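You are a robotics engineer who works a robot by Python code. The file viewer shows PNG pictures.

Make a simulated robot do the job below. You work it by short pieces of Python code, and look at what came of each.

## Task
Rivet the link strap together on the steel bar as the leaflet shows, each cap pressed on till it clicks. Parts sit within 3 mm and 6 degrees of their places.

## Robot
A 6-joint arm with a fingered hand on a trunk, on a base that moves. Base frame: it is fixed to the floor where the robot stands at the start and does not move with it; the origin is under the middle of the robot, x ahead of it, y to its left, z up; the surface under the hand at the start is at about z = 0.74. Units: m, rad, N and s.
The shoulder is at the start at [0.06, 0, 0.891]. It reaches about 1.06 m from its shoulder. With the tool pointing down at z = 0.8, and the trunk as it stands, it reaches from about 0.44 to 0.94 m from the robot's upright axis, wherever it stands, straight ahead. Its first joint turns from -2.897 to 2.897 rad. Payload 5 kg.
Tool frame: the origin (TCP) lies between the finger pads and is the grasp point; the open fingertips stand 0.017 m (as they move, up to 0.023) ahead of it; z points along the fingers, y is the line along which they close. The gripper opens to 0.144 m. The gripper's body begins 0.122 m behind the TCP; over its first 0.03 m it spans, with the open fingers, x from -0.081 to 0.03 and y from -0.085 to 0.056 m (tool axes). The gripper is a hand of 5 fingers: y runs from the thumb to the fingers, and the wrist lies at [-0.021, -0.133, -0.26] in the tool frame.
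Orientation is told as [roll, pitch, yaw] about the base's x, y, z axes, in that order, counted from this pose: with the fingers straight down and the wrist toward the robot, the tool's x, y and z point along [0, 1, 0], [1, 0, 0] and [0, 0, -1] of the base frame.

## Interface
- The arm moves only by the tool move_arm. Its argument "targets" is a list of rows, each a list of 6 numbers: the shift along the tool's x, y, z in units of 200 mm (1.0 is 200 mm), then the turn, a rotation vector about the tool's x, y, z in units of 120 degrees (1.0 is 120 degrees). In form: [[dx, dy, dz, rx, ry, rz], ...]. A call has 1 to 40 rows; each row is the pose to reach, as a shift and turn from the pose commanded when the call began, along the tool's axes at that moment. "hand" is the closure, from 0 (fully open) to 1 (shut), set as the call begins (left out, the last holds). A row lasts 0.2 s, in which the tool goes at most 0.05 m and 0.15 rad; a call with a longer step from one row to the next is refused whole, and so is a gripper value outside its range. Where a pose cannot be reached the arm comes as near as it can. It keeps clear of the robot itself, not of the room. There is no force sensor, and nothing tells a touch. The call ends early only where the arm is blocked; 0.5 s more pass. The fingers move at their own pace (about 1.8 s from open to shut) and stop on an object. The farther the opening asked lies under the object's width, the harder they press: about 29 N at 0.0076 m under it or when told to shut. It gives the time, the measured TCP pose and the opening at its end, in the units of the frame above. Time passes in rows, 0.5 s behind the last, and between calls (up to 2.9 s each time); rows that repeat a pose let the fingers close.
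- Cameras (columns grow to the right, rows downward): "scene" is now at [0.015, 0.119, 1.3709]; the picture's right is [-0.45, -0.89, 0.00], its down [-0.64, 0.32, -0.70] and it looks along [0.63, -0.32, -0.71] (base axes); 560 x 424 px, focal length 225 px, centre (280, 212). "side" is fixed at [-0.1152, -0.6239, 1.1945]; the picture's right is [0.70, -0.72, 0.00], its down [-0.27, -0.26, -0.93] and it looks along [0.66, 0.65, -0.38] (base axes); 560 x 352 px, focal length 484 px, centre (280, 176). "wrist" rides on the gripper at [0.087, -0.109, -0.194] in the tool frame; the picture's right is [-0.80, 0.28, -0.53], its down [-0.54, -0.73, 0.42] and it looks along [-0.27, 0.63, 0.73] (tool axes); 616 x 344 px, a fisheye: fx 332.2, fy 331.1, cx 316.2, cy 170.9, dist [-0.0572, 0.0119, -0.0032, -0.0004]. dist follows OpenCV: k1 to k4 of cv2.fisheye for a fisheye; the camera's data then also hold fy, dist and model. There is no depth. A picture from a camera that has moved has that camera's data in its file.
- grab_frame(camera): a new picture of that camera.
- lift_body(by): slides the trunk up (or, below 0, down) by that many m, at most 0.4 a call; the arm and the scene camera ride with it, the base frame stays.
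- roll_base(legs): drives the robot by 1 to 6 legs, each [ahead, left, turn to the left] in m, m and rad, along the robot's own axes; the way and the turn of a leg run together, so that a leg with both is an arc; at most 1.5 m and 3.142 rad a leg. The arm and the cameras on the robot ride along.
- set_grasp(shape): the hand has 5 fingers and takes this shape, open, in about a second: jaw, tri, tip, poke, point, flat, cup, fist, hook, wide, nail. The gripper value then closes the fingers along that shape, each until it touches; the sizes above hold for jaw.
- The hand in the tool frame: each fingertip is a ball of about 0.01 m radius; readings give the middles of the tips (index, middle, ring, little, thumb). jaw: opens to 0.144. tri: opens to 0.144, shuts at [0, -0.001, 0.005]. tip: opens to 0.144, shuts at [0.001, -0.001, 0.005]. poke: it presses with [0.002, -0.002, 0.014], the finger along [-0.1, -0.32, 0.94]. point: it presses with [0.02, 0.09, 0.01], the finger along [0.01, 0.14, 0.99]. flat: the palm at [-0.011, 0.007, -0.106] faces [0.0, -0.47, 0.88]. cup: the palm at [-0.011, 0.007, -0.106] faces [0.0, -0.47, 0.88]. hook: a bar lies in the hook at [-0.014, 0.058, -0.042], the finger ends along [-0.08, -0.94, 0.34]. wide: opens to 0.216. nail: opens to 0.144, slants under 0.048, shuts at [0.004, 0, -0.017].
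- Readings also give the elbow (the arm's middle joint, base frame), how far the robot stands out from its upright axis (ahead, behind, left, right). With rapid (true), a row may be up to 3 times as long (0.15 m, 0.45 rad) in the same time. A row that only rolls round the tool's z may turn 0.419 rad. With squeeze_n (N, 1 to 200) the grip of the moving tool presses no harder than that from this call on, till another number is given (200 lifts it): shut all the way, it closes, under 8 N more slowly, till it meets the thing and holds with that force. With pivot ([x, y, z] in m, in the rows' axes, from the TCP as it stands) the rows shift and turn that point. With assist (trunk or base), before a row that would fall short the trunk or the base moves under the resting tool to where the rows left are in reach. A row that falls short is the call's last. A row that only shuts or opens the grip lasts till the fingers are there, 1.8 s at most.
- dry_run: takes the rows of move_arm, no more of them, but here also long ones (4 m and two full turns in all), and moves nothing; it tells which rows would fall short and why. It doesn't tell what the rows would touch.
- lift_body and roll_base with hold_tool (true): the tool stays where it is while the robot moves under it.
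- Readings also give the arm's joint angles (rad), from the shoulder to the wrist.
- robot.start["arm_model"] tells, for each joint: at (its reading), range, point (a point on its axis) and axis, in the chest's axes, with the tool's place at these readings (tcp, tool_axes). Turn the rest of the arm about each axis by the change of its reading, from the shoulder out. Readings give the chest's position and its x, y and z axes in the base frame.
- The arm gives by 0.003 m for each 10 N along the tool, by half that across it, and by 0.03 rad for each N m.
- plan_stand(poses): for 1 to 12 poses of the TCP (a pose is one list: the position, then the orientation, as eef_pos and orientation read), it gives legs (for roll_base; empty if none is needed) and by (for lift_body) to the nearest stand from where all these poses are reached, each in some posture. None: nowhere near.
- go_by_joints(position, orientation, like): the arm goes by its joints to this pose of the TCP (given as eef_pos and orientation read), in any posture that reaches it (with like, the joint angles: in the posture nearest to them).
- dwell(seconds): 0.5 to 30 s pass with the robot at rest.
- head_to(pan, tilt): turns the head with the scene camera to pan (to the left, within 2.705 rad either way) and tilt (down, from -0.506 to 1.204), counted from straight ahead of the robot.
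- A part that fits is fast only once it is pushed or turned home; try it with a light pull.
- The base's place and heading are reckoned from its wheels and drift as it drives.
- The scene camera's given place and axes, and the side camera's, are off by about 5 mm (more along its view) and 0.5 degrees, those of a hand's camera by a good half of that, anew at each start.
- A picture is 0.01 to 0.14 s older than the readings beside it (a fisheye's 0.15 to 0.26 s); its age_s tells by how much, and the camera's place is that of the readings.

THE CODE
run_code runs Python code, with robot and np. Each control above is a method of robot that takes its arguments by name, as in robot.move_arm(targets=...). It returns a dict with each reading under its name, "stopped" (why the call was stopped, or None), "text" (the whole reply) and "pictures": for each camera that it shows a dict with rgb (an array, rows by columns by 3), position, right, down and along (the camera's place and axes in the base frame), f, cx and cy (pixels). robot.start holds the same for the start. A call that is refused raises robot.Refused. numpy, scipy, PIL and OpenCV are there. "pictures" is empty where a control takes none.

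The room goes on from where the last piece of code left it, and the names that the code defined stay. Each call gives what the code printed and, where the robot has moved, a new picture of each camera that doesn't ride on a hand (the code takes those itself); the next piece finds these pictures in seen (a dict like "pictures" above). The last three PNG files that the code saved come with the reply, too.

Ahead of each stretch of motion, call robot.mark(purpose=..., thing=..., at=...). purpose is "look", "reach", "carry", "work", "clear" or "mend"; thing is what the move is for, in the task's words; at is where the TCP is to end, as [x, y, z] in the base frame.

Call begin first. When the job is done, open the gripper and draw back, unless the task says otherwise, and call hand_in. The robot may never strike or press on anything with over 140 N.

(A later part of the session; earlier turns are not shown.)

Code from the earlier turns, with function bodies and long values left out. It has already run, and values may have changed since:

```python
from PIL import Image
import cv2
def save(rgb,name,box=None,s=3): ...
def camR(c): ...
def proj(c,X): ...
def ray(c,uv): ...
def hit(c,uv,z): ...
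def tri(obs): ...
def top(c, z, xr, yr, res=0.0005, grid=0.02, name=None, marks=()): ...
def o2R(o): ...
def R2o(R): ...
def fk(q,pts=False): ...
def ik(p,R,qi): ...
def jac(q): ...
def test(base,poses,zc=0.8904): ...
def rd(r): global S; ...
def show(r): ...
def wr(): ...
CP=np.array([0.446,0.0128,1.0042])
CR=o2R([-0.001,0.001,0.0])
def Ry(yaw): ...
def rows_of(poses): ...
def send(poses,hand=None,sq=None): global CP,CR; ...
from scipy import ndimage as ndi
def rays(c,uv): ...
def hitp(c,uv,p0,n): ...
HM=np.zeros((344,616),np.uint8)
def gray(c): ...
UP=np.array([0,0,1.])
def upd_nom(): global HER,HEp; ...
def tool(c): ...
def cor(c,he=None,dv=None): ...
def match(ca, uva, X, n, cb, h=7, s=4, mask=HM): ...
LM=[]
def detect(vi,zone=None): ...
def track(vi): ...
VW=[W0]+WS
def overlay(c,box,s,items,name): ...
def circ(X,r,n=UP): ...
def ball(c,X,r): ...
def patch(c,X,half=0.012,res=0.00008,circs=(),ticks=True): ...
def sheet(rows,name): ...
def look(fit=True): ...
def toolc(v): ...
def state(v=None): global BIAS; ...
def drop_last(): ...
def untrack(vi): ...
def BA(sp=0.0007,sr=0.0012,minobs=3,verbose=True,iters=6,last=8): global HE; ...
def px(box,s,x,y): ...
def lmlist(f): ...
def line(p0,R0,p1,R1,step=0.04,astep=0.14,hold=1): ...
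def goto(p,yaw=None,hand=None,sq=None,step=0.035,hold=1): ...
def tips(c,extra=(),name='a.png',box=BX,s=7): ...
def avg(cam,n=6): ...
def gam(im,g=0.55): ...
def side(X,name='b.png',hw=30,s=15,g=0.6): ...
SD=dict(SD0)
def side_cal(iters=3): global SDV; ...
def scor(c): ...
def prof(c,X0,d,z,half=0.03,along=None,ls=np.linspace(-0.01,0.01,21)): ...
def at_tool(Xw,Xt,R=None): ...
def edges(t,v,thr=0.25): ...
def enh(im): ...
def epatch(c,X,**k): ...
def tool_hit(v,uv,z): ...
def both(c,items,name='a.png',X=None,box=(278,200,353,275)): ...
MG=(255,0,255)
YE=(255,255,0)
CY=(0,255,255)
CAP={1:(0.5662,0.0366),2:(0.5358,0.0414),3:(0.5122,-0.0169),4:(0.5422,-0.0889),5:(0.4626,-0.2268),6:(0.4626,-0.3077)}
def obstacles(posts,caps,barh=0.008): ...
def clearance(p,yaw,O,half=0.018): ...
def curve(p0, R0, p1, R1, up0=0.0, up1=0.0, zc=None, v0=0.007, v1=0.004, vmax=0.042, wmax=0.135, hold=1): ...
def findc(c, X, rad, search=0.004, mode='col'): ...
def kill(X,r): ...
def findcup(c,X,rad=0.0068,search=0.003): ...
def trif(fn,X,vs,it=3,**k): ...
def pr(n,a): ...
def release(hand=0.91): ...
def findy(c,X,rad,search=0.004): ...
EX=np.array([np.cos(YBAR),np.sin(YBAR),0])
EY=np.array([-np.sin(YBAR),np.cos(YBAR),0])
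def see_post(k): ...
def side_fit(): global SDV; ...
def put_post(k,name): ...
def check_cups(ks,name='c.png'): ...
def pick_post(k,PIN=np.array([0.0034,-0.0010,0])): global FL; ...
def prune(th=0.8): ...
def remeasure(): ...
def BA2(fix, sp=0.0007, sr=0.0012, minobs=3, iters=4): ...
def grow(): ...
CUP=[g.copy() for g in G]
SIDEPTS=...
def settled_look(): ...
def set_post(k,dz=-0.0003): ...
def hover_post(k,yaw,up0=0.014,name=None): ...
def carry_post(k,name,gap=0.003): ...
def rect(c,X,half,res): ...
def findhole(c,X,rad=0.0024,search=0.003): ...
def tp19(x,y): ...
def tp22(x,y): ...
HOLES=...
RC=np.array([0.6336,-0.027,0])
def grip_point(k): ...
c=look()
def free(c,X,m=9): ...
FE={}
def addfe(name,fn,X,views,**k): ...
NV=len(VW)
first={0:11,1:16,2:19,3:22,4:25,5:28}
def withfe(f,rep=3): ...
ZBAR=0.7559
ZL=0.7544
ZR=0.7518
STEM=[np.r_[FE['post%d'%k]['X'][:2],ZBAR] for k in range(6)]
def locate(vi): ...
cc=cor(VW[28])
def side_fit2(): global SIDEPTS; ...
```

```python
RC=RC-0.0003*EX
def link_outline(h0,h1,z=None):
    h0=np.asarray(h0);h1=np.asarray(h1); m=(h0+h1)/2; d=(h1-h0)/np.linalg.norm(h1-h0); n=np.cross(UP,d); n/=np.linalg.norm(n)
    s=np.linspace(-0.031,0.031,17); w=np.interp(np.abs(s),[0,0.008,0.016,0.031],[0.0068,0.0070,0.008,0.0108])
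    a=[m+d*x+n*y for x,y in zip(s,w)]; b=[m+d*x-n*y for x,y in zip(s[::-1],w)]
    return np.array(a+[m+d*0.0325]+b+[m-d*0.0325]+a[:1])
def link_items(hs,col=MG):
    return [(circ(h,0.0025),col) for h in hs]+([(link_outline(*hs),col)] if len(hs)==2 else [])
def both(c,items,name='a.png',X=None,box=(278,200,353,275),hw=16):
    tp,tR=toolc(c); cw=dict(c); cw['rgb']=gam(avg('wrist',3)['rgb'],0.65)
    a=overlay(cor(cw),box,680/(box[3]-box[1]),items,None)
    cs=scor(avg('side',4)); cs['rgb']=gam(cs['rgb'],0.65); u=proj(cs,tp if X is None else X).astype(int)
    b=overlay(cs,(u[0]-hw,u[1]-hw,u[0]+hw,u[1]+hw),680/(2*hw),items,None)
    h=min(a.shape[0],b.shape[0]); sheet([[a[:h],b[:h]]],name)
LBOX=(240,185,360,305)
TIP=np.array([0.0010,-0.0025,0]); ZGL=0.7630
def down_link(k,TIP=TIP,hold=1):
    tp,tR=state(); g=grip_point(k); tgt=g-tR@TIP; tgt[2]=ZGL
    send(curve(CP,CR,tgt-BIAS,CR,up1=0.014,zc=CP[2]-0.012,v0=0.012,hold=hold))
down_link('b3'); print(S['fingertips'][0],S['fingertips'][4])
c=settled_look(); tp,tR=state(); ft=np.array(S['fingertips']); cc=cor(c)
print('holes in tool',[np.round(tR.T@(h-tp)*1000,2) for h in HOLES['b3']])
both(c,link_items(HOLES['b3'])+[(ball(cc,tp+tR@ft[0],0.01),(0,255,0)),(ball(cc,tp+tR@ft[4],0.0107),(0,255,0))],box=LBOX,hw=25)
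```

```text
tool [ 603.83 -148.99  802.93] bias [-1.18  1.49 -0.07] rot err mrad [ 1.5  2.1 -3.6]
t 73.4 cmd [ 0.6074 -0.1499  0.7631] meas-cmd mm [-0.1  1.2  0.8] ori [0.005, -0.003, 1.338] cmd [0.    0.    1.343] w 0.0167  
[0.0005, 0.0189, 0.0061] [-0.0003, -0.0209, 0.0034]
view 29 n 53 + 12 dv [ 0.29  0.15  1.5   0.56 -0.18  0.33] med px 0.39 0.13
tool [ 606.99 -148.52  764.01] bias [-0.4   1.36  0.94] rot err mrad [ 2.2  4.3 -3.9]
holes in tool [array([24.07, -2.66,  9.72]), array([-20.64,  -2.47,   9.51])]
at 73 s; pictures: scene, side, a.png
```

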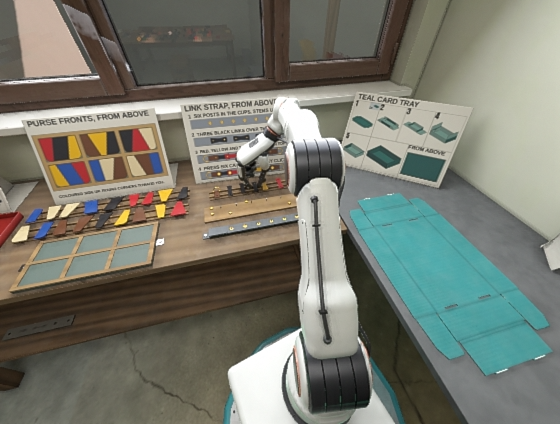

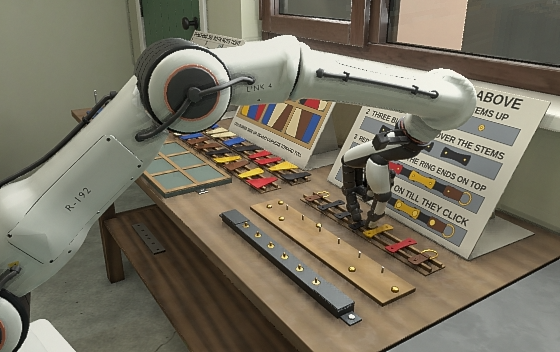

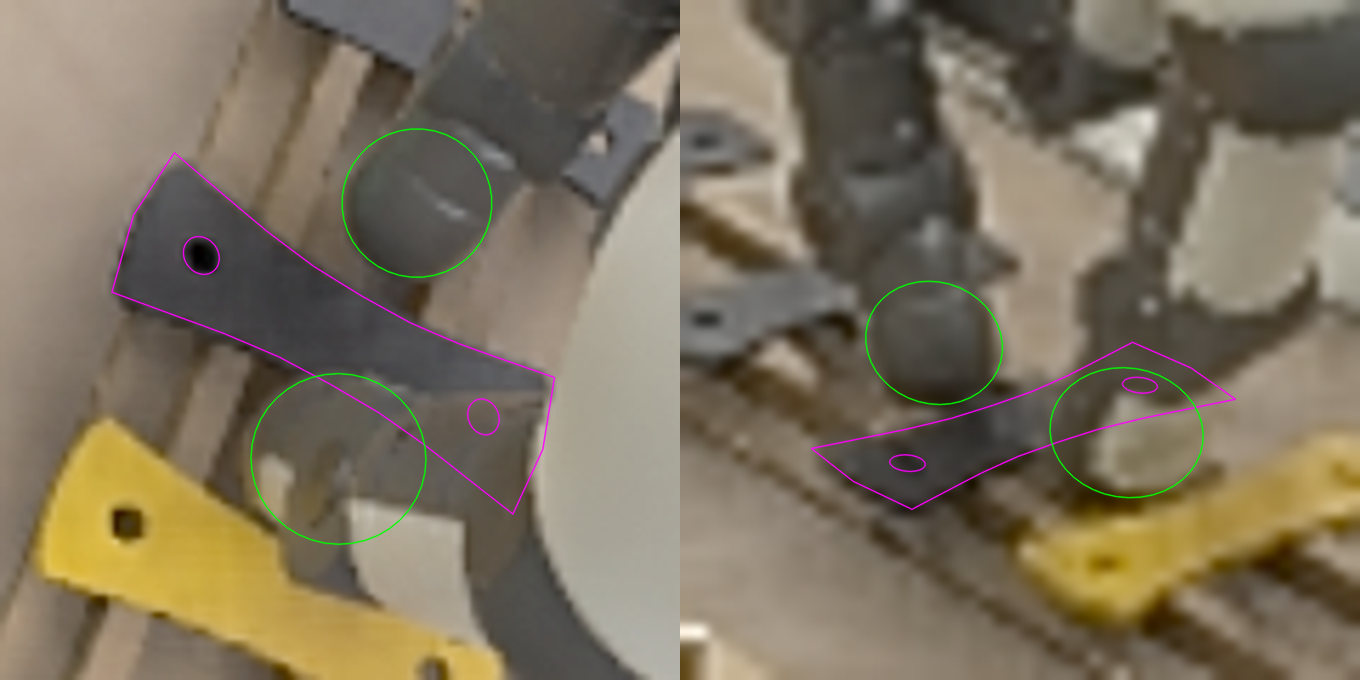

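```python
p=CP+[-0.0003,0.0001,-0.0013]
send([(p,CR)])
r=send([(CP,CR)],hand=1.0,sq=5); print(r['fingertips'][0],r['fingertips'][4])
c=look(); tp,tR=state(); HT=[tR.T@(h-tp) for h in HOLES['b3']]; print('holes in tool',[np.round(h*1000,2) for h in HT])
both(c,link_items(HOLES['b3']),box=LBOX,hw=25,name='b.png')
def gone(k):
    for i,h in enumerate(HOLES[k]): FE[k+str(i)]['gone']=True
    a=HOLES[k][0]; d=EX
    for s in np.arange(-0.012,0.06,0.008): kill(a+d*s,0.017)
gone('b3')
robot.mark(purpose='carry',thing='black link',at=[0.39,-0.194,0.769])
r=send([(CP+[0,0,z],CR) for z in (0.006,0.014,0.022,0.026,0.026,0.026)]); print(r['fingertips'][0],r['fingertips'][4])
c=look(); tp,tR=state()
both(c,link_items([tp+tR@h for h in HT]),box=LBOX,hw=25)
```

```text
t 74.1 cmd [ 0.6071 -0.1498  0.7618] meas-cmd mm [-1.2  0.5 -0.4] ori [0.005, -0.005, 1.338] cmd [0.    0.    1.343] w 0.0168  
t 75.2 cmd [ 0.6071 -0.1498  0.7618] meas-cmd mm [1.  0.3 1.3] ori [0.005, -0.003, 1.338] cmd [0.    0.    1.343] w 0.0101  
[0.0012, 0.0129, 0.0063] [0.0004, -0.0166, 0.0044]
view 30 n 61 + 12 dv [-0.08  1.19  0.89  0.16 -0.47 -0.73] med px 0.56 0.22
tool [ 605.97 -148.05  762.  ] bias [-1.12  1.73  0.24] rot err mrad [ 2.2  1.4 -3.6]
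holes in tool [array([22.99, -2.88,  7.64]), array([-21.72,  -2.7 ,   7.56])]
t 76.9 cmd [ 0.6071 -0.1498  0.7878] meas-cmd mm [ 0.5 -0.3  1. ] ori [0.005, -0.003, 1.338] cmd [0.    0.    1.343] w 0.0  
[0.0022, 0.0073, 0.0055] [0.0009, -0.0108, 0.0036]
view 31 n 69 + 14 dv [ 0.6  -0.19 -0.71 -1.17 -1.65  1.45] med px 0.43 0.2
tool [ 605.55 -148.63  788.37] bias [-1.54  1.16  0.61] rot err mrad [ 1.5  2.2 -4.2]
at 77 s; pictures: scene, side, b.png, a.png
```

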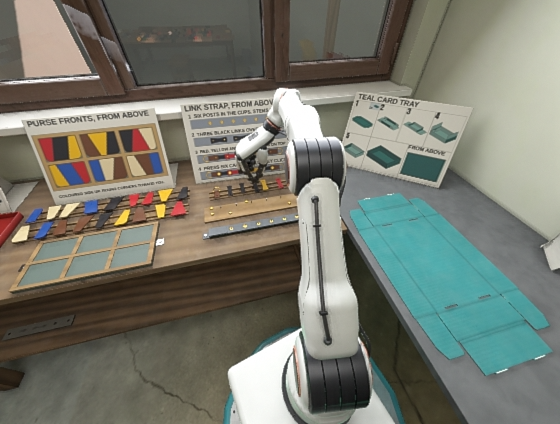

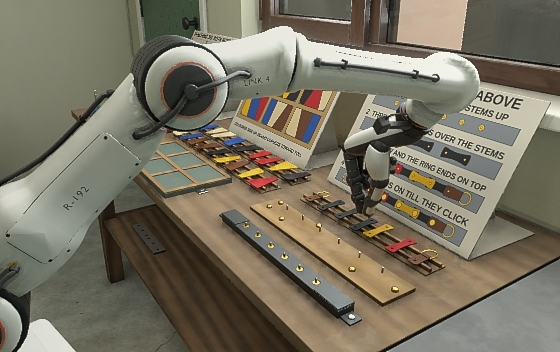

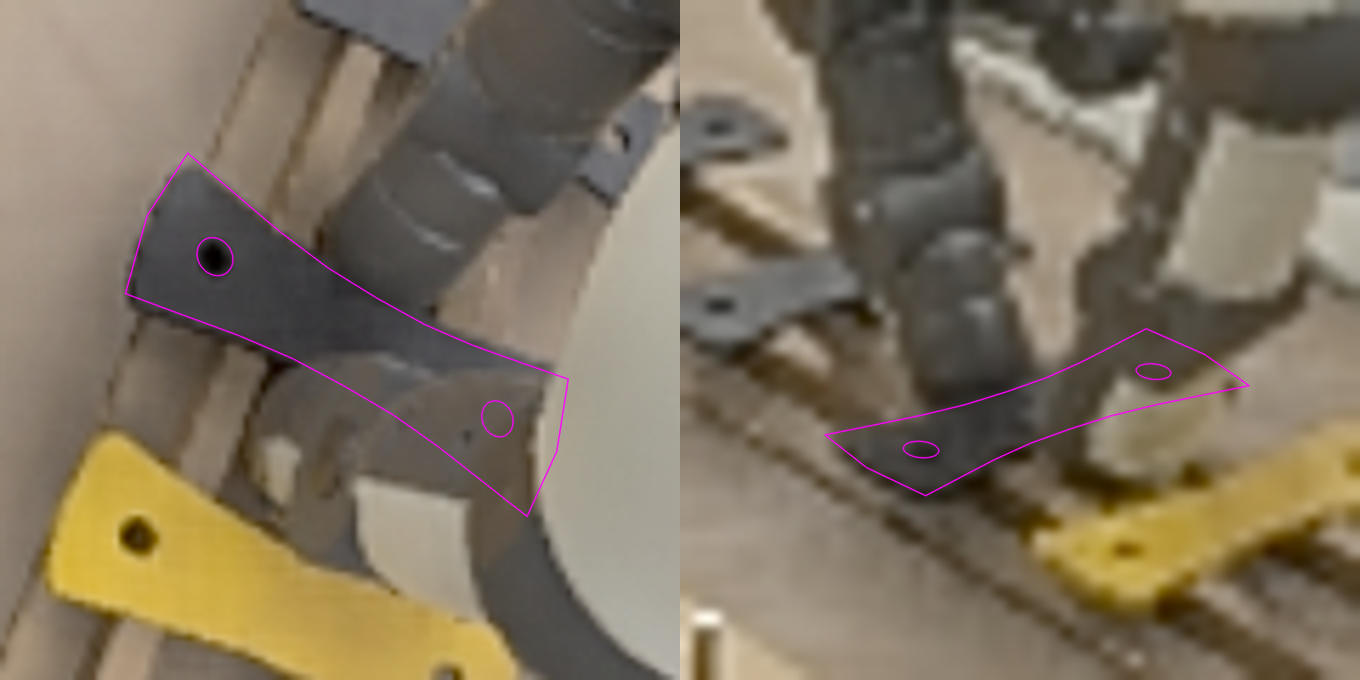

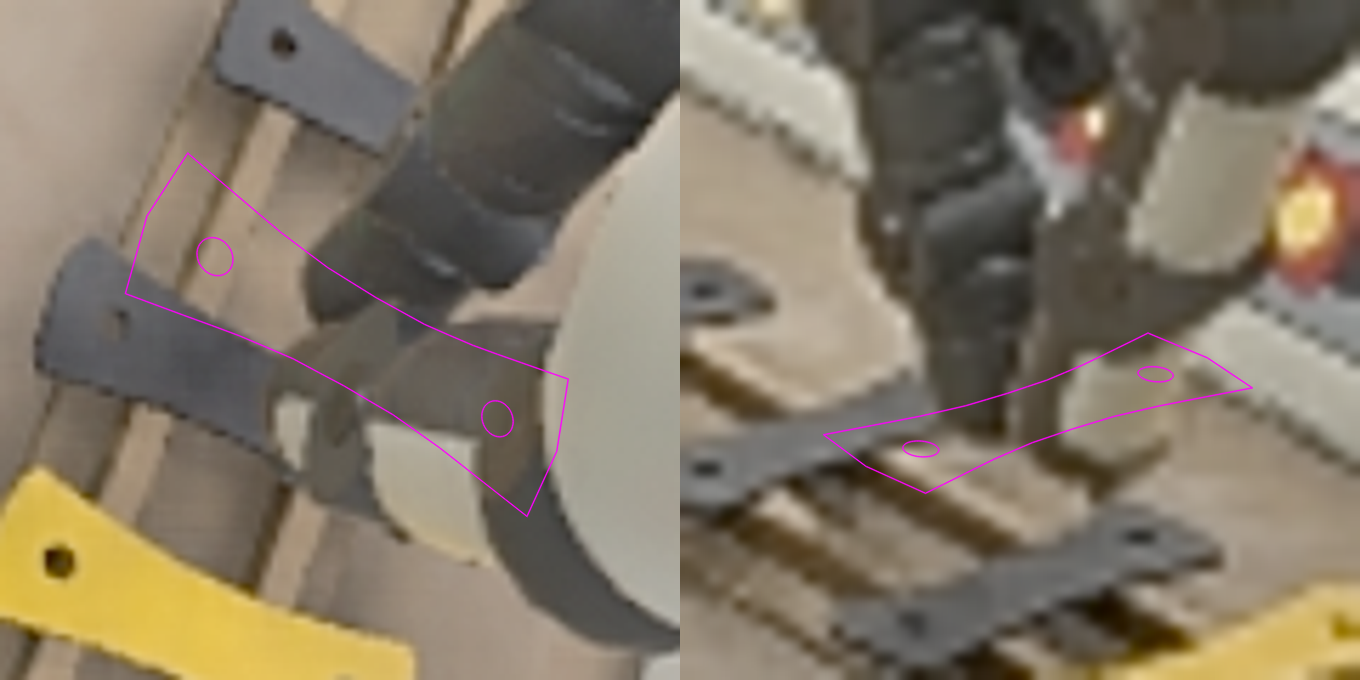

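```python
for i in (0,1): FE['b3%d'%i]['gone']=True
cc=cor(VW[-1]); print('b3 moved',np.round((findhole(cc,HOLES['b3'][0])-HOLES['b3'][0])*1000,2))
g=grip_point('b2')
robot.mark(purpose='mend',thing='black link (slid out of the fingertip pinch; change to nail pinch)',at=[float(x) for x in CP])
r=rd(robot.set_grasp(shape='nail')); show(r)
robot.mark(purpose='reach',thing='black link',at=[float(g[0]),float(g[1]),0.745])
NP=np.array([0.0035,-0.0008,0])
tgt=np.r_[g[:2],0.768]-CR@NP-BIAS
r=send(curve(CP,CR,tgt,CR,zc=0.788,v0=0.005,vmax=0.011,hold=3),hand=0.90); print(r['fingertips'])
c=settled_look(); tp,tR=state(); save(c['rgb'],'c.png',None,2); tips(c,name='a.png')
cs=scor(avg('side',8)); u=proj(cs,tp).astype(int); d=dict(cs); d['rgb']=gam(cs['rgb'],0.55); ft=np.array(S['fingertips'])
it=[(ball(cs,tp+tR@ft[0],0.0092),(0,255,0)),(ball(cs,tp+tR@ft[4],0.0097),(0,255,0))]
for z in (-0.005,-0.015,-0.025): it.append((np.array([tp+tR@np.array([0.0035,y,z]) for y in np.linspace(-0.07,0.07,15)]),CY))
for y in np.arange(-0.06,0.061,0.02): it.append((np.array([tp+tR@np.array([0.0035,y,z]) for z in (-0.005,-0.025)]),CY))
SB=(u[0]-35,u[1]-40,u[0]+35,u[1]+20); overlay(d,SB,16,it,'b.png');
```

```text
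b3 moved [-1.  -2.8  0. ]
t 77.8 pos [0.6076, -0.1501, 0.7887] ori [0.005, -0.003, 1.338] w 0.1327 stopped None
t 80.3 cmd [ 0.6212 -0.1025  0.7674] meas-cmd mm [ 0.9 -0.9 -0.4] ori [0.005, -0.003, 1.338] cmd [0.    0.    1.343] w 0.0163  
[[0.004, 0.0168, -0.0161], [-0.013, -0.0055, -0.0669], [-0.0347, -0.0106, -0.0778], [-0.0508, -0.0118, -0.0878], [0.0032, -0.0211, -0.0185]]
view 32 n 60 + 10 dv [-1.45  0.42  1.6   0.34  1.68  1.45] med px 0.45 0.08
tool [ 620.4  -101.8   766.37] bias [-0.81  0.69 -1.03] rot err mrad [ 1.4  3.1 -3.8]
at 80 s; pictures: scene, side, c.png, a.png, b.png
```

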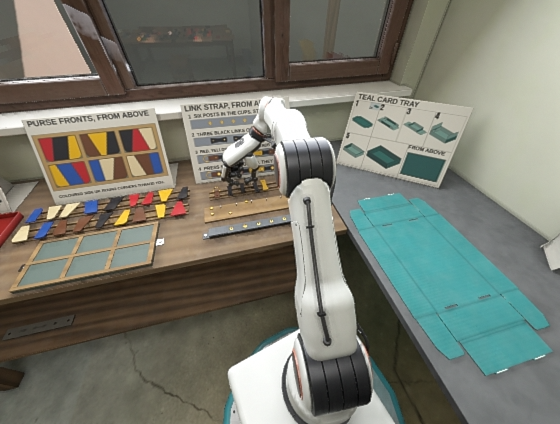

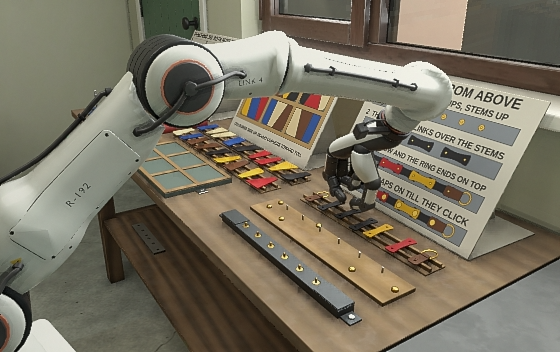

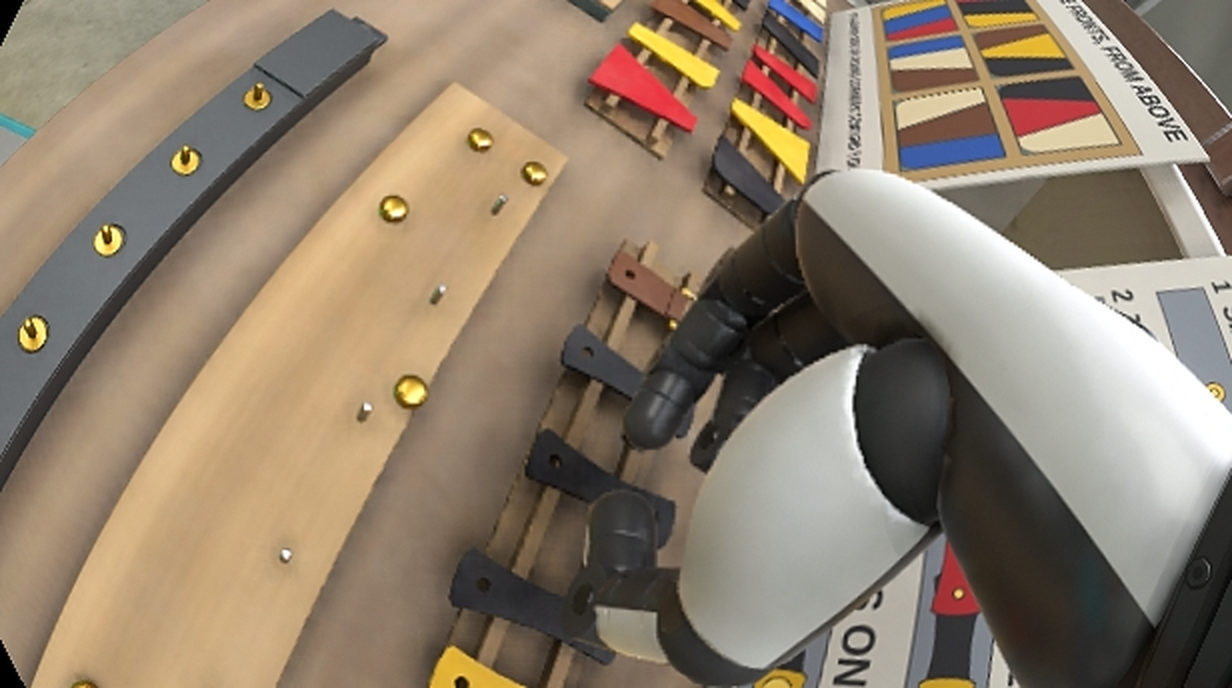

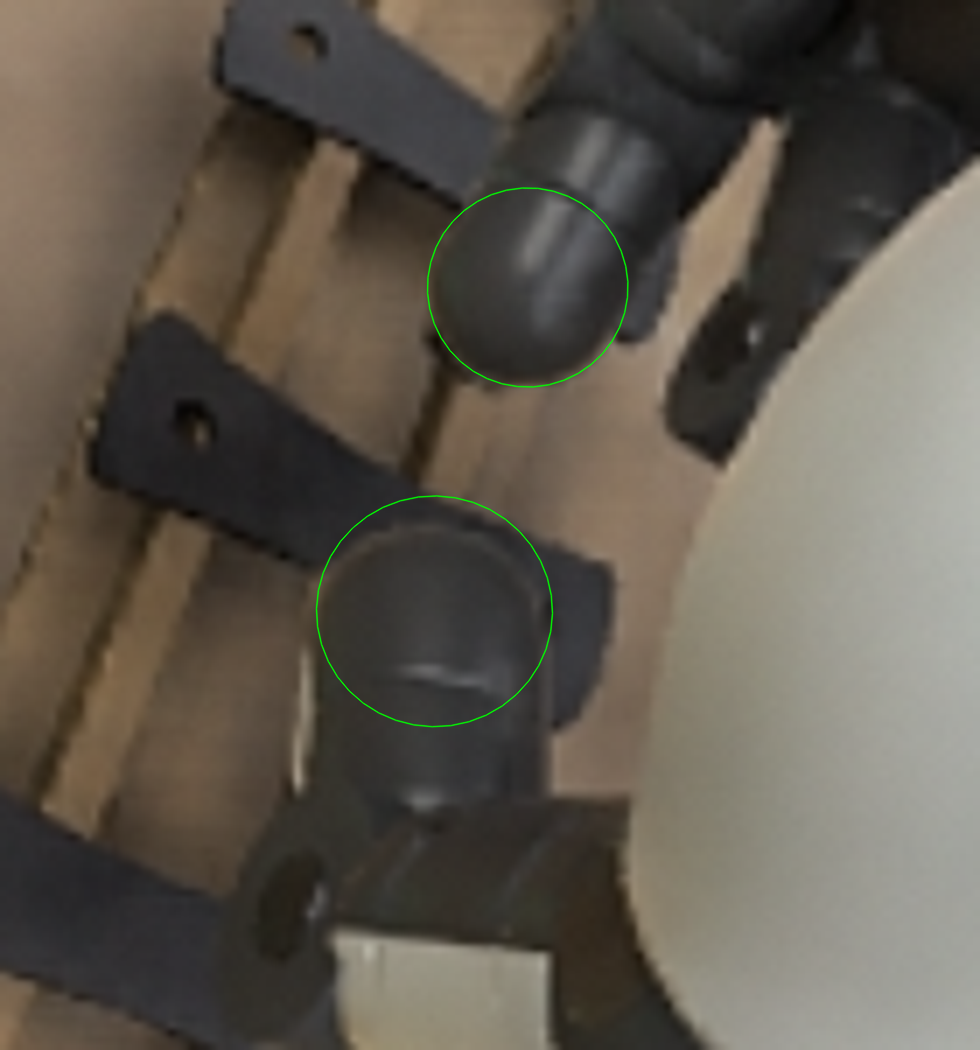

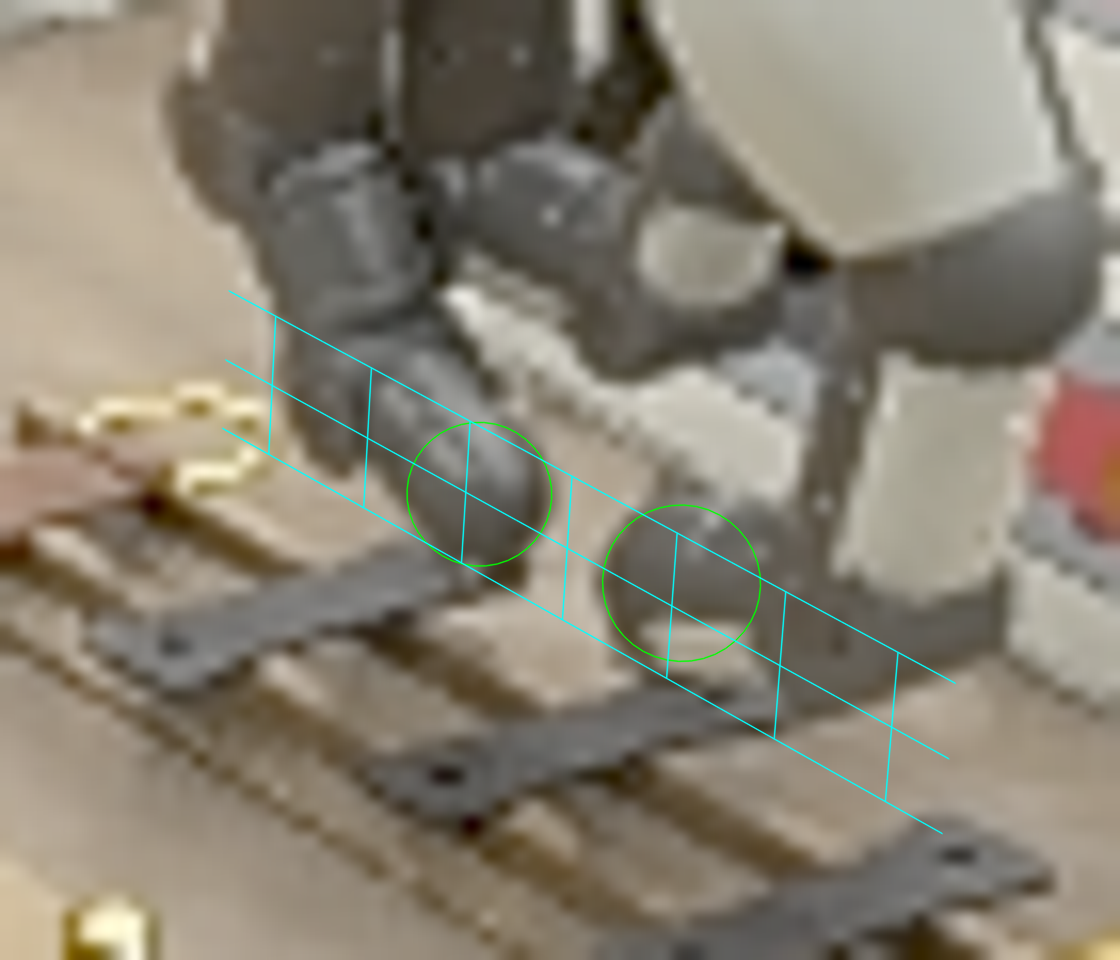

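```python
cc=cor(VW[-1]); print('b2 near hole vs map',np.round((findhole(cc,HOLES['b2'][0])-HOLES['b2'][0])*1000,2))
ZGL=0.7446
down_link('b2',NP,hold=0)
r=send([(CP,CR)],hand=1.0,sq=5); print(r['fingertips'][0],r['fingertips'][4])
c=look(); tp,tR=state(); HT=[tR.T@(h-tp) for h in HOLES['b2']]; print('holes in tool',[np.round(h*1000,2) for h in HT])
LBOX=(250,180,370,300)
both(c,link_items(HOLES['b2']),box=LBOX,hw=25,name='b.png')
```

```text
b2 near hole vs map [-0.5  0.2  0. ]
tool [ 620.4  -101.8   766.37] bias [-0.81  0.69 -1.03] rot err mrad [ 1.4  3.1 -3.8]
t 81.5 cmd [ 0.6205 -0.102   0.7456] meas-cmd mm [-0.6 -1.9  0.8] ori [0.005, -0.003, 1.338] cmd [0.    0.    1.343] w 0.0151  
t 82.5 cmd [ 0.6205 -0.102   0.7456] meas-cmd mm [-0.7 -1.5  1. ] ori [0.005, -0.003, 1.338] cmd [0.    0.    1.343] w 0.0073  
[0.0038, 0.014, -0.0158] [0.0028, -0.0143, -0.0184]
view 33 n 55 + 8 dv [-0.5   0.36 -0.95 -0.58 -0.9   1.03] med px 0.68 0.14
tool [ 619.32 -101.96  745.19] bias [-1.16  0.09 -0.43] rot err mrad [ 1.6  3.5 -3.4]
holes in tool [array([20.42, -0.29, -9.13]), array([-24.61,   0.16,  -9.3 ])]
at 83 s; pictures: scene, side, b.png
```

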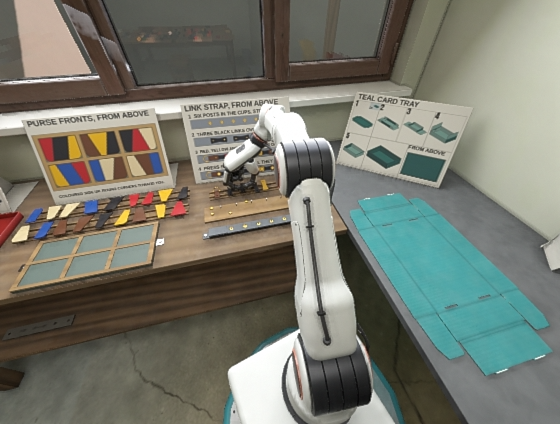

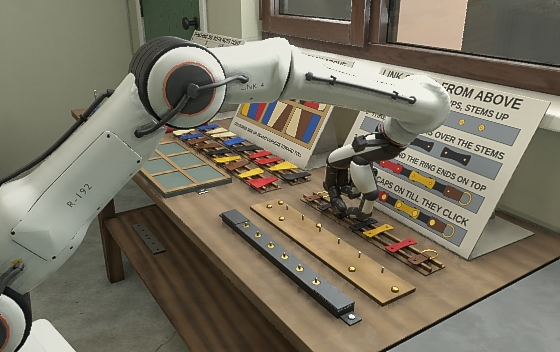

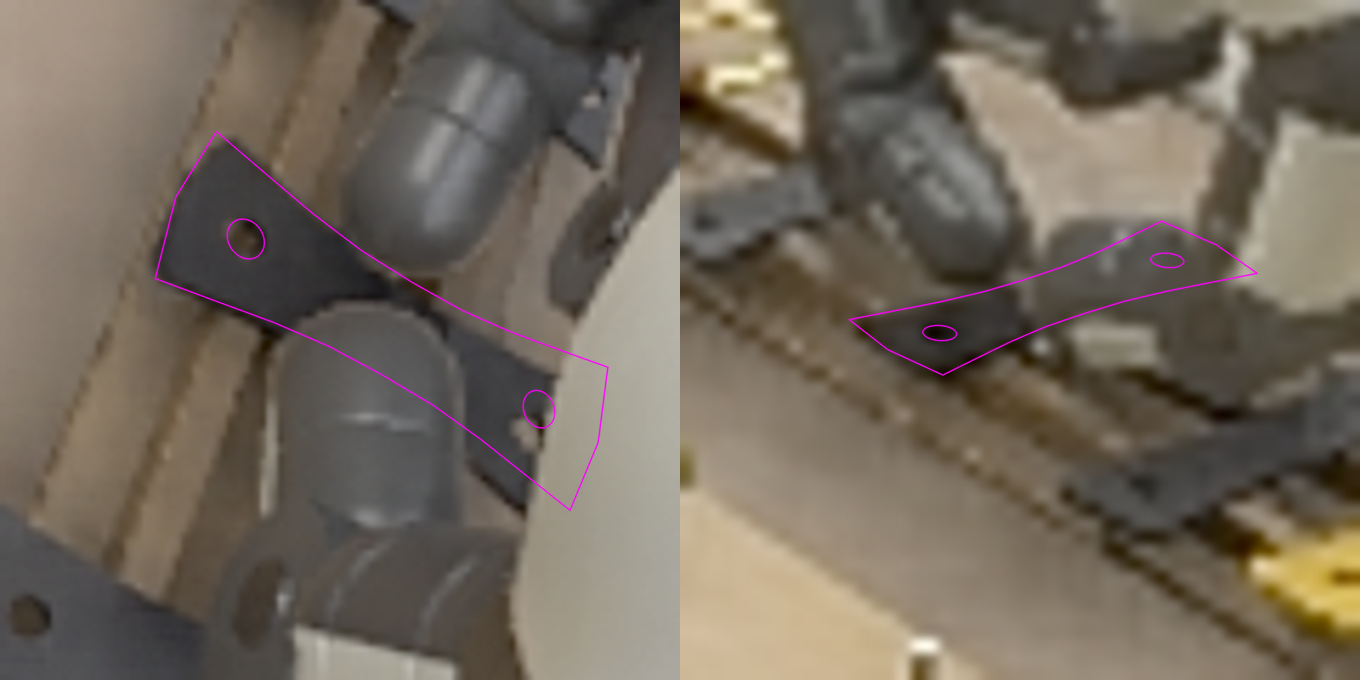

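```python
gone('b2')
robot.mark(purpose='carry',thing='black link',at=[0.409,-0.106,0.752])
r=send([(CP+[0,0,z],CR) for z in (0.006,0.014,0.022,0.026,0.026,0.026)]); print(r['fingertips'][0],r['fingertips'][4])
c=look(); tp,tR=state()
both(c,link_items([tp+tR@h for h in HT]),box=LBOX,hw=25)
```

```text
t 84.1 cmd [ 0.6205 -0.102   0.7716] meas-cmd mm [ 0.3 -0.7 -0.8] ori [0.005, -0.003, 1.338] cmd [0.    0.    1.343] w 0.0069  
[0.0037, 0.014, -0.0152] [0.0028, -0.0143, -0.0184]
view 34 n 57 + 9 dv [-0.28  0.81 -1.02 -0.7  -0.9   1.24] med px 0.66 0.08
tool [ 618.24 -101.38  771.36] bias [-2.24  0.67 -0.27] rot err mrad [ 2.2  2.8 -4.1]
at 84 s; pictures: scene, side, a.png
```

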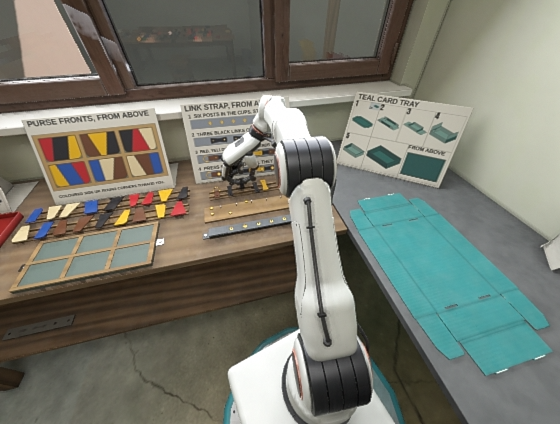

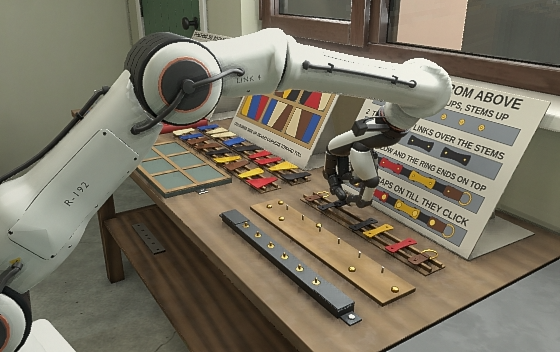

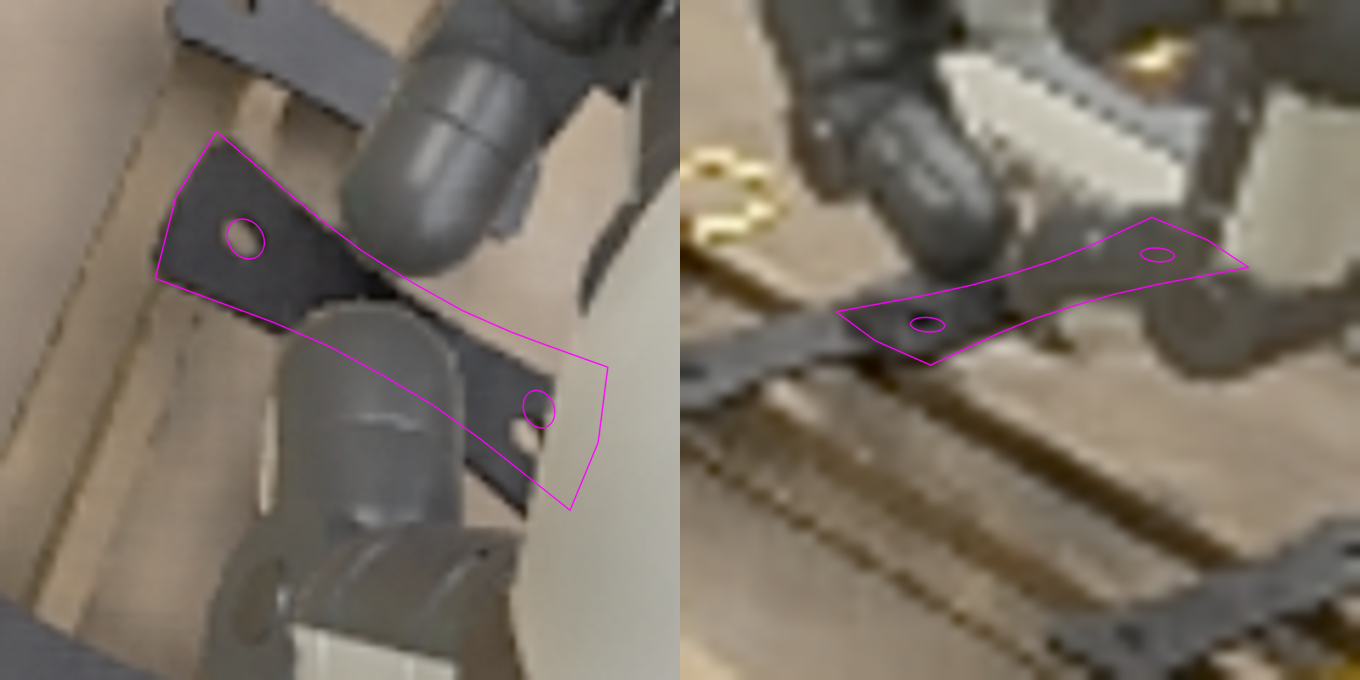

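```python
def blob(c,u0,R=5.0,it=4):
    im=c['rgb'].astype(np.float32); u=np.array(u0,float); S_=6
    for i in range(it):
        g=np.arange(-7*S_,7*S_+1)/S_; gx,gy=np.meshgrid(g,g); rr=np.hypot(gx,gy)
        p=cv2.remap(im,(u[0]+gx).astype(np.float32),(u[1]+gy).astype(np.float32),cv2.INTER_CUBIC)
        col=np.median(p[(rr>4.5)&(rr<6.5)],0); D=np.linalg.norm(p-col,axis=-1); D[rr>R]=0
        m=D>0.5*D[rr<2.5].max(); lab,n=ndi.label(m); k=np.bincount(lab[(rr<2.5)&m]).argmax(); m=lab==k
        u=u+[gx[m].mean(),gy[m].mean()]
    return u,m.sum()/S_**2
def inhand(guess,z,c=None):
    c=c or VW[-1]; d=dict(c); d['rgb']=avg('wrist',4)['rgb']; out=[]
    for u in guess:
        uu,a=blob(d,u); X=tool_hit(c,uu,z); out.append(X); print('  hole px',np.round(uu,2),'area',round(a,1),'tool',np.round(X*1000,2))
    if len(out)==2: print('  spacing',round(np.linalg.norm(out[0]-out[1])*1000,2),'yaw deg',round(np.degrees(np.arctan2(*(out[0]-out[1])[[1,0]])),2))
    return out
s_=680/120
HT=inhand([px(LBOX,s_,240,240),px(LBOX,s_,525,436)],-0.0080)
def link_pose(HT,A,B,zmid):
    # tool pose (level) that puts the holes HT over A and B
    a=np.arctan2(*(A-B)[[1,0]]); R0=Ry(0.0); d=R0@(HT[0]-HT[1]); yaw=a-np.arctan2(d[1],d[0]); yaw=(yaw+np.pi)%(2*np.pi)-np.pi
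    R=Ry(yaw); return np.r_[((A+B)/2)[:2],zmid]-R@((HT[0]+HT[1])/2),yaw
def carry_link(i,j,HT,name,lift=True,zmid=None):
    zmid=zmid or ZBAR+0.008+0.003+0.00125
    p,yaw=link_pose(HT,STEM[i],STEM[j],zmid); print('yaw',np.degrees(yaw))
    robot.mark(purpose='carry',thing=name,at=[float(p[0]),float(p[1]),float(p[2]-0.010)])
    pre=[(CP+[0,0,z],CR) for z in (0.006,0.014)] if lift else []
    send(pre+curve(pre[-1][0] if lift else CP,CR,p-[-0.0007,0,-0.0008],Ry(yaw),up0=0.006 if lift else 0,up1=0.008,zc=0.795,v0=0.010,hold=2))
    return settled_look()
c=carry_link(2,3,HT,'black link',lift=False); tp,tR=state()
HT=inhand([proj(cor(c),tp+tR@h) for h in HT],-0.0080)
def stem_items(ks): return [(circ(STEM[k]+[0,0,0.008],0.0017),CY) for k in ks]+[(circ(STEM[k],0.006),YE) for k in ks]
def rel(i,j):
    tp,tR=toolc(VW[-1])
    for h,k in zip(HT,(i,j)): print('hole-stem',k+1,np.round((tp+tR@h-STEM[k])*1000,2))
rel(2,3)
both(c,link_items([tp+tR@(h-[0,0,0.00125]) for h in HT])+stem_items((2,3)),box=LBOX,hw=25)
```

```text
hole px [291.76 221.57] area 19.5 tool [20.8  -0.02 -8.  ]
  hole px [343.79 253.77] area 6.3 tool [-25.19  -0.94  -8.  ]
  spacing 46.0 yaw deg 1.14
yaw -11.430188807527422
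t 87.4 cmd [ 0.4112 -0.1043  0.761 ] meas-cmd mm [ 1.3  1.1 -0.2] ori [0.002, -0.005, -0.199] cmd [ 0.     0.    -0.199] w 0.0078  
view 35 n 253 + 9 dv [-0.52  1.01  0.08 -0.33 -1.15 -0.63] med px 0.06 0.06
tool [ 411.46 -102.75  760.41] bias [ 0.28  1.53 -0.54] rot err mrad [ 2.5 -4.5 -0.4]
  hole px [291.92 221.37] area 11.0 tool [20.75  0.17 -8.  ]
  hole px [343.14 258.21] area 10.5 tool [-25.71  -4.43  -8.  ]
  spacing 46.69 yaw deg 5.66
hole-stem 3 [ 1.3   2.18 12.58]
hole-stem 4 [-2.76  0.93 12.4 ]
at 87 s; pictures: scene, side, a.png
```

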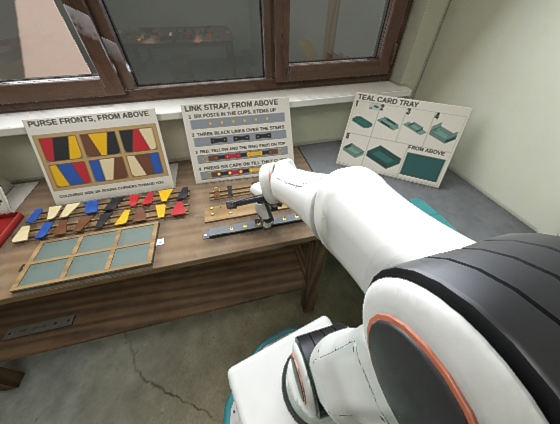

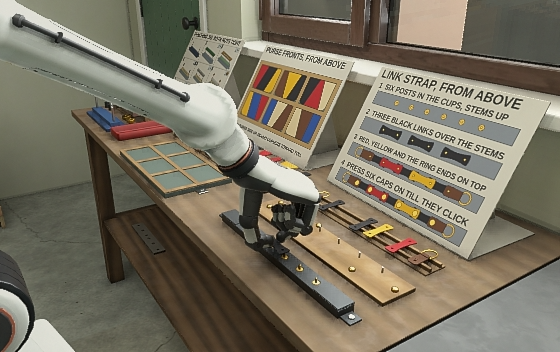

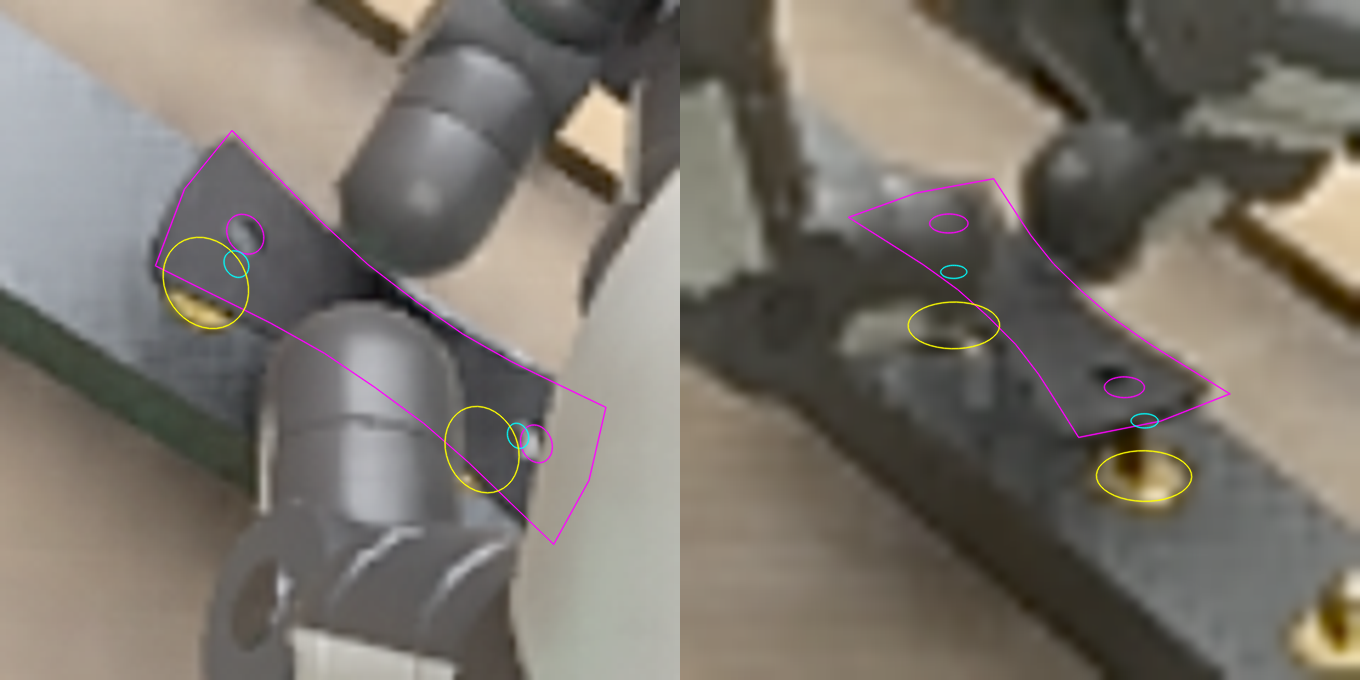

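```python
def zoom(rgb,u,h=9,s=24,g=0.6,marks=()):
    u=np.round(u).astype(int); box=(u[0]-h,u[1]-h,u[0]+h+1,u[1]+h+1)
    im=np.array(Image.fromarray(gam(rgb,g)).crop(box).resize(((2*h+1)*s,)*2,Image.BICUBIC))
    for k in range(2*h+1):
        q=int((k+.5)*s); L=12 if (box[0]+k)%5==0 else 5; cv2.line(im,(q,0),(q,L),CY,1)
        if (box[0]+k)%5==0: cv2.putText(im,str(box[0]+k),(q-14,26),0,0.45,CY,1)
        L=12 if (box[1]+k)%5==0 else 5; cv2.line(im,(0,q),(L,q),CY,1)
        if (box[1]+k)%5==0: cv2.putText(im,str(box[1]+k),(14,q+5),0,0.45,CY,1)
    for m,col in marks:
        m=np.atleast_2d(m); q=(m+.5-np.array(box[:2]))*s-.5
        if len(q)==1: cv2.drawMarker(im,tuple(int(round(a)) for a in q[0]),col,cv2.MARKER_CROSS,9,1)
        else: cv2.polylines(im,[np.round(q*16).astype(np.int32)],False,col,1,cv2.LINE_AA,4)
    return im
def holeviz(c,HT):
    tp,tR=toolc(c); cc=cor(c); return [(proj(cc,circ(tp+tR@(h+[0,0,dz]),0.0024)),col) for h in HT for dz,col in ((-0.00125,MG),(0.00125,YE))]
HT=[tool_hit(VW[34],(291.8,221.6),-0.008),tool_hit(VW[34],(342.3,256.6),-0.008)]; print(np.round(np.array(HT)*1000,2),np.linalg.norm(HT[0]-HT[1]))
wa=avg('wrist',6)['rgb']; cs=scor(avg('side',8)); tp,tR=toolc(VW[-1]); far=tp+tR@(HT[1]-[0,0,.00125])
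sm=[(proj(cs,circ(far,0.0024)),MG),(proj(cs,circ(STEM[3],0.006)),YE),(proj(cs,circ(STEM[4],0.006)),YE),(proj(cs,circ(STEM[4]+[0,0,.008],0.0017)),CY),(proj(cs,link_outline(*[tp+tR@(h-[0,0,.00125]) for h in HT])),MG)]
sheet([[zoom(VW[34]['rgb'],(292,222),marks=holeviz(VW[34],HT)),zoom(VW[34]['rgb'],(341,256),marks=holeviz(VW[34],HT)),zoom(cs['rgb'],proj(cs,far),marks=sm)],
       [zoom(wa,(292,222),marks=holeviz(VW[35],HT)),zoom(wa,(341,256),marks=holeviz(VW[35],HT)),zoom(cs['rgb'],proj(cs,STEM[4]),marks=sm)]],'a.png')
rel(2,3)
```

```text
[[ 20.76  -0.03  -8.  ]
 [-24.66  -3.62  -8.  ]] 0.0455627156494179
hole-stem 3 [ 1.1   2.23 12.58]
hole-stem 4 [-1.76  1.81 12.41]
at 87 s; pictures: a.png
```

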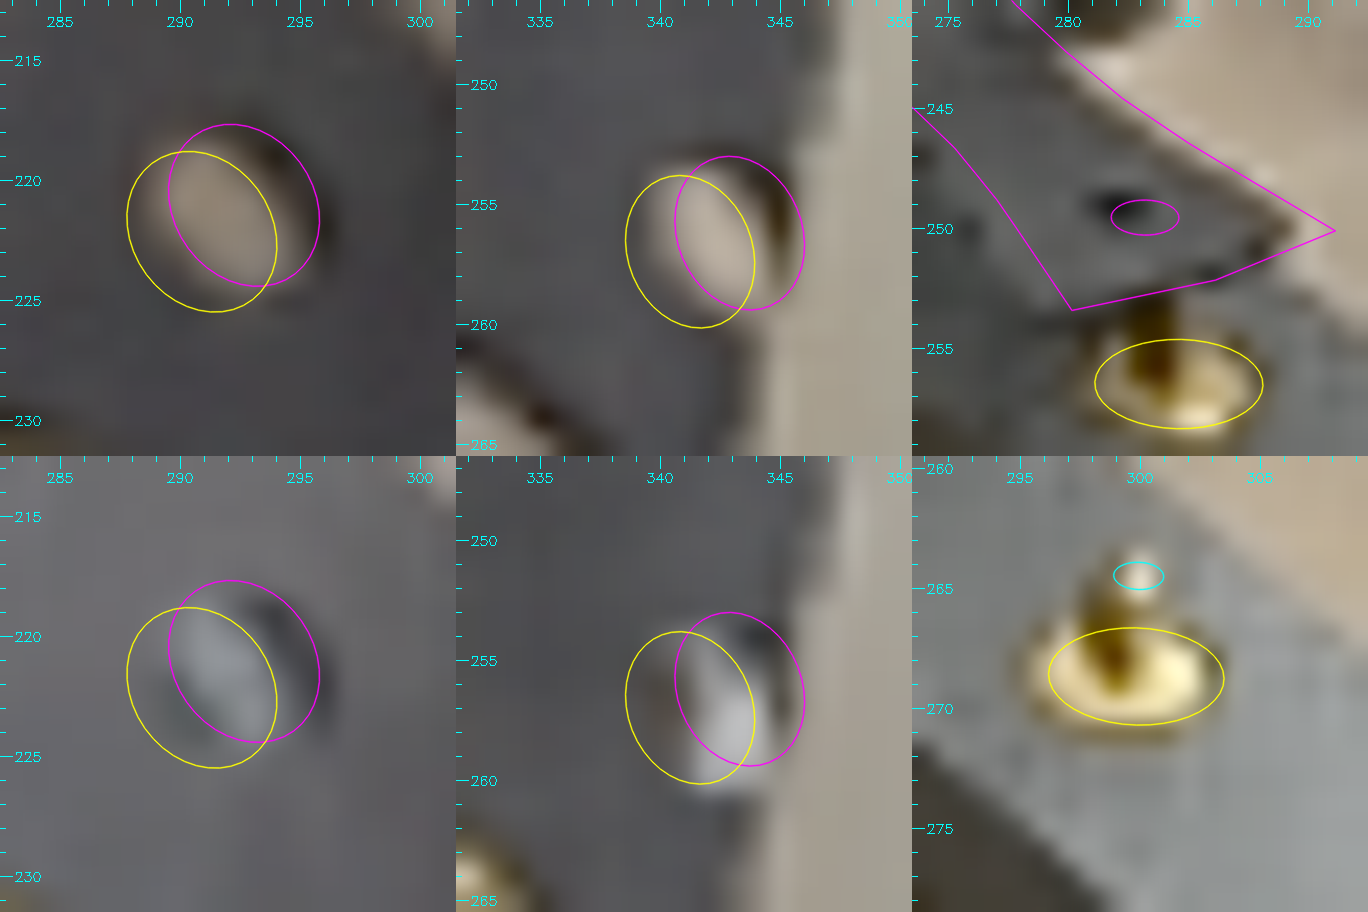

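```python
def side_center(cs,X,rad=0.006):
    # centre of a brass head in the side picture: yellow blob without the stem
    u=proj(cs,X); S_=8; g=np.arange(-7*S_,7*S_+1)/S_; gx,gy=np.meshgrid(g,g)
    p=cv2.remap(cs['rgb'].astype(np.float32),(u[0]+gx).astype(np.float32),(u[1]+gy).astype(np.float32),cv2.INTER_CUBIC)
    Y=(p[...,0]+p[...,1])/2-p[...,2]; e=proj(cs,circ(X,rad))-u; a=np.ptp(e[:,0])/2; b=np.ptp(e[:,1])/2
    best=[]
    for dy in np.arange(-1.5,1.51,.125):
        for dx in np.arange(-1.5,1.51,.125):
            r=np.hypot((gx-dx)/a,(gy-dy)/b); ok=~((np.abs(gx-dx)<1.6)&(gy-dy<0.3))
            best.append((Y[(r<1)&ok].mean()-Y[(r>1)&(r<1.5)&ok].mean(),dx,dy))
    _,dx,dy=max(best); return u+[dx,dy]
S28=scor(seen['side']) if False else None
csn=scor(avg('side',8))
for k in (0,3,4,5): print(k,np.round(side_center(csn,STEM[k])-proj(csn,STEM[k]),2))
SIDEPTS=SIDEPTS[6:]+[(STEM[k],side_center(csn,STEM[k])) for k in (0,3,4,5)]*3
side_fit()
cs=scor(csn)
X,res=tri([(cor(VW[35]),(342.4,257.4)+ (proj(cor(VW[35]),tp+tR@(HT[1]-[0,0,.00125]))-proj(cor(VW[35]),tp+tR@HT[1]))),(cs,(282.1,249.2))]); print(np.round(tR.T@(X-tp)*1000,2),res)
for z in (-0.007,-0.008,-0.009): 
    a,b=tool_hit(VW[35],(291.8,221.6),z),tool_hit(VW[35],(342.4,257.4),z); print(z,np.round(a*1000,2),np.round(b*1000,2),np.linalg.norm(a-b))
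print(np.linalg.norm(STEM[2]-STEM[3]))
```

```text
0 [-1.5  1.5]
3 [-0.12  0.25]
4 [-0.62  0.  ]
5 [-0.88  0.25]
[ 2.1  5.8 -0.6 -0.4 -0.9 -2.9] [ 0.14  0.14  0.02  0.09  0.08  0.03 -0.27  0.41 -0.22  0.29 -0.13  0.32 -0.09 -0.22 -0.05 -0.29  0.4   0.28 -0.17 -0.11  0.22 -0.07 -0.17 -0.11  1.03 -1.3
 -0.51 -0.05 -0.06  0.22  0.16 -0.    1.03 -1.3  -0.51 -0.05 -0.06  0.22  0.16 -0.    1.03 -1.3  -0.51 -0.05 -0.06  0.22  0.16 -0.  ]
[-23.12  -5.6  -12.62] [array([ 0.38, -0.43]), array([-0.18,  0.16])]
-0.007 [20.42  0.56 -7.  ] [-25.52  -3.59  -7.  ] 0.04612386963092925
-0.008 [20.76 -0.03 -8.  ] [-24.93  -4.15  -8.  ] 0.045876814532471125
-0.009 [21.11 -0.61 -9.  ] [-24.34  -4.71  -9.  ] 0.045629759434013
0.04444218857833944
at 87 s; pictures: none, as the robot has not moved
```

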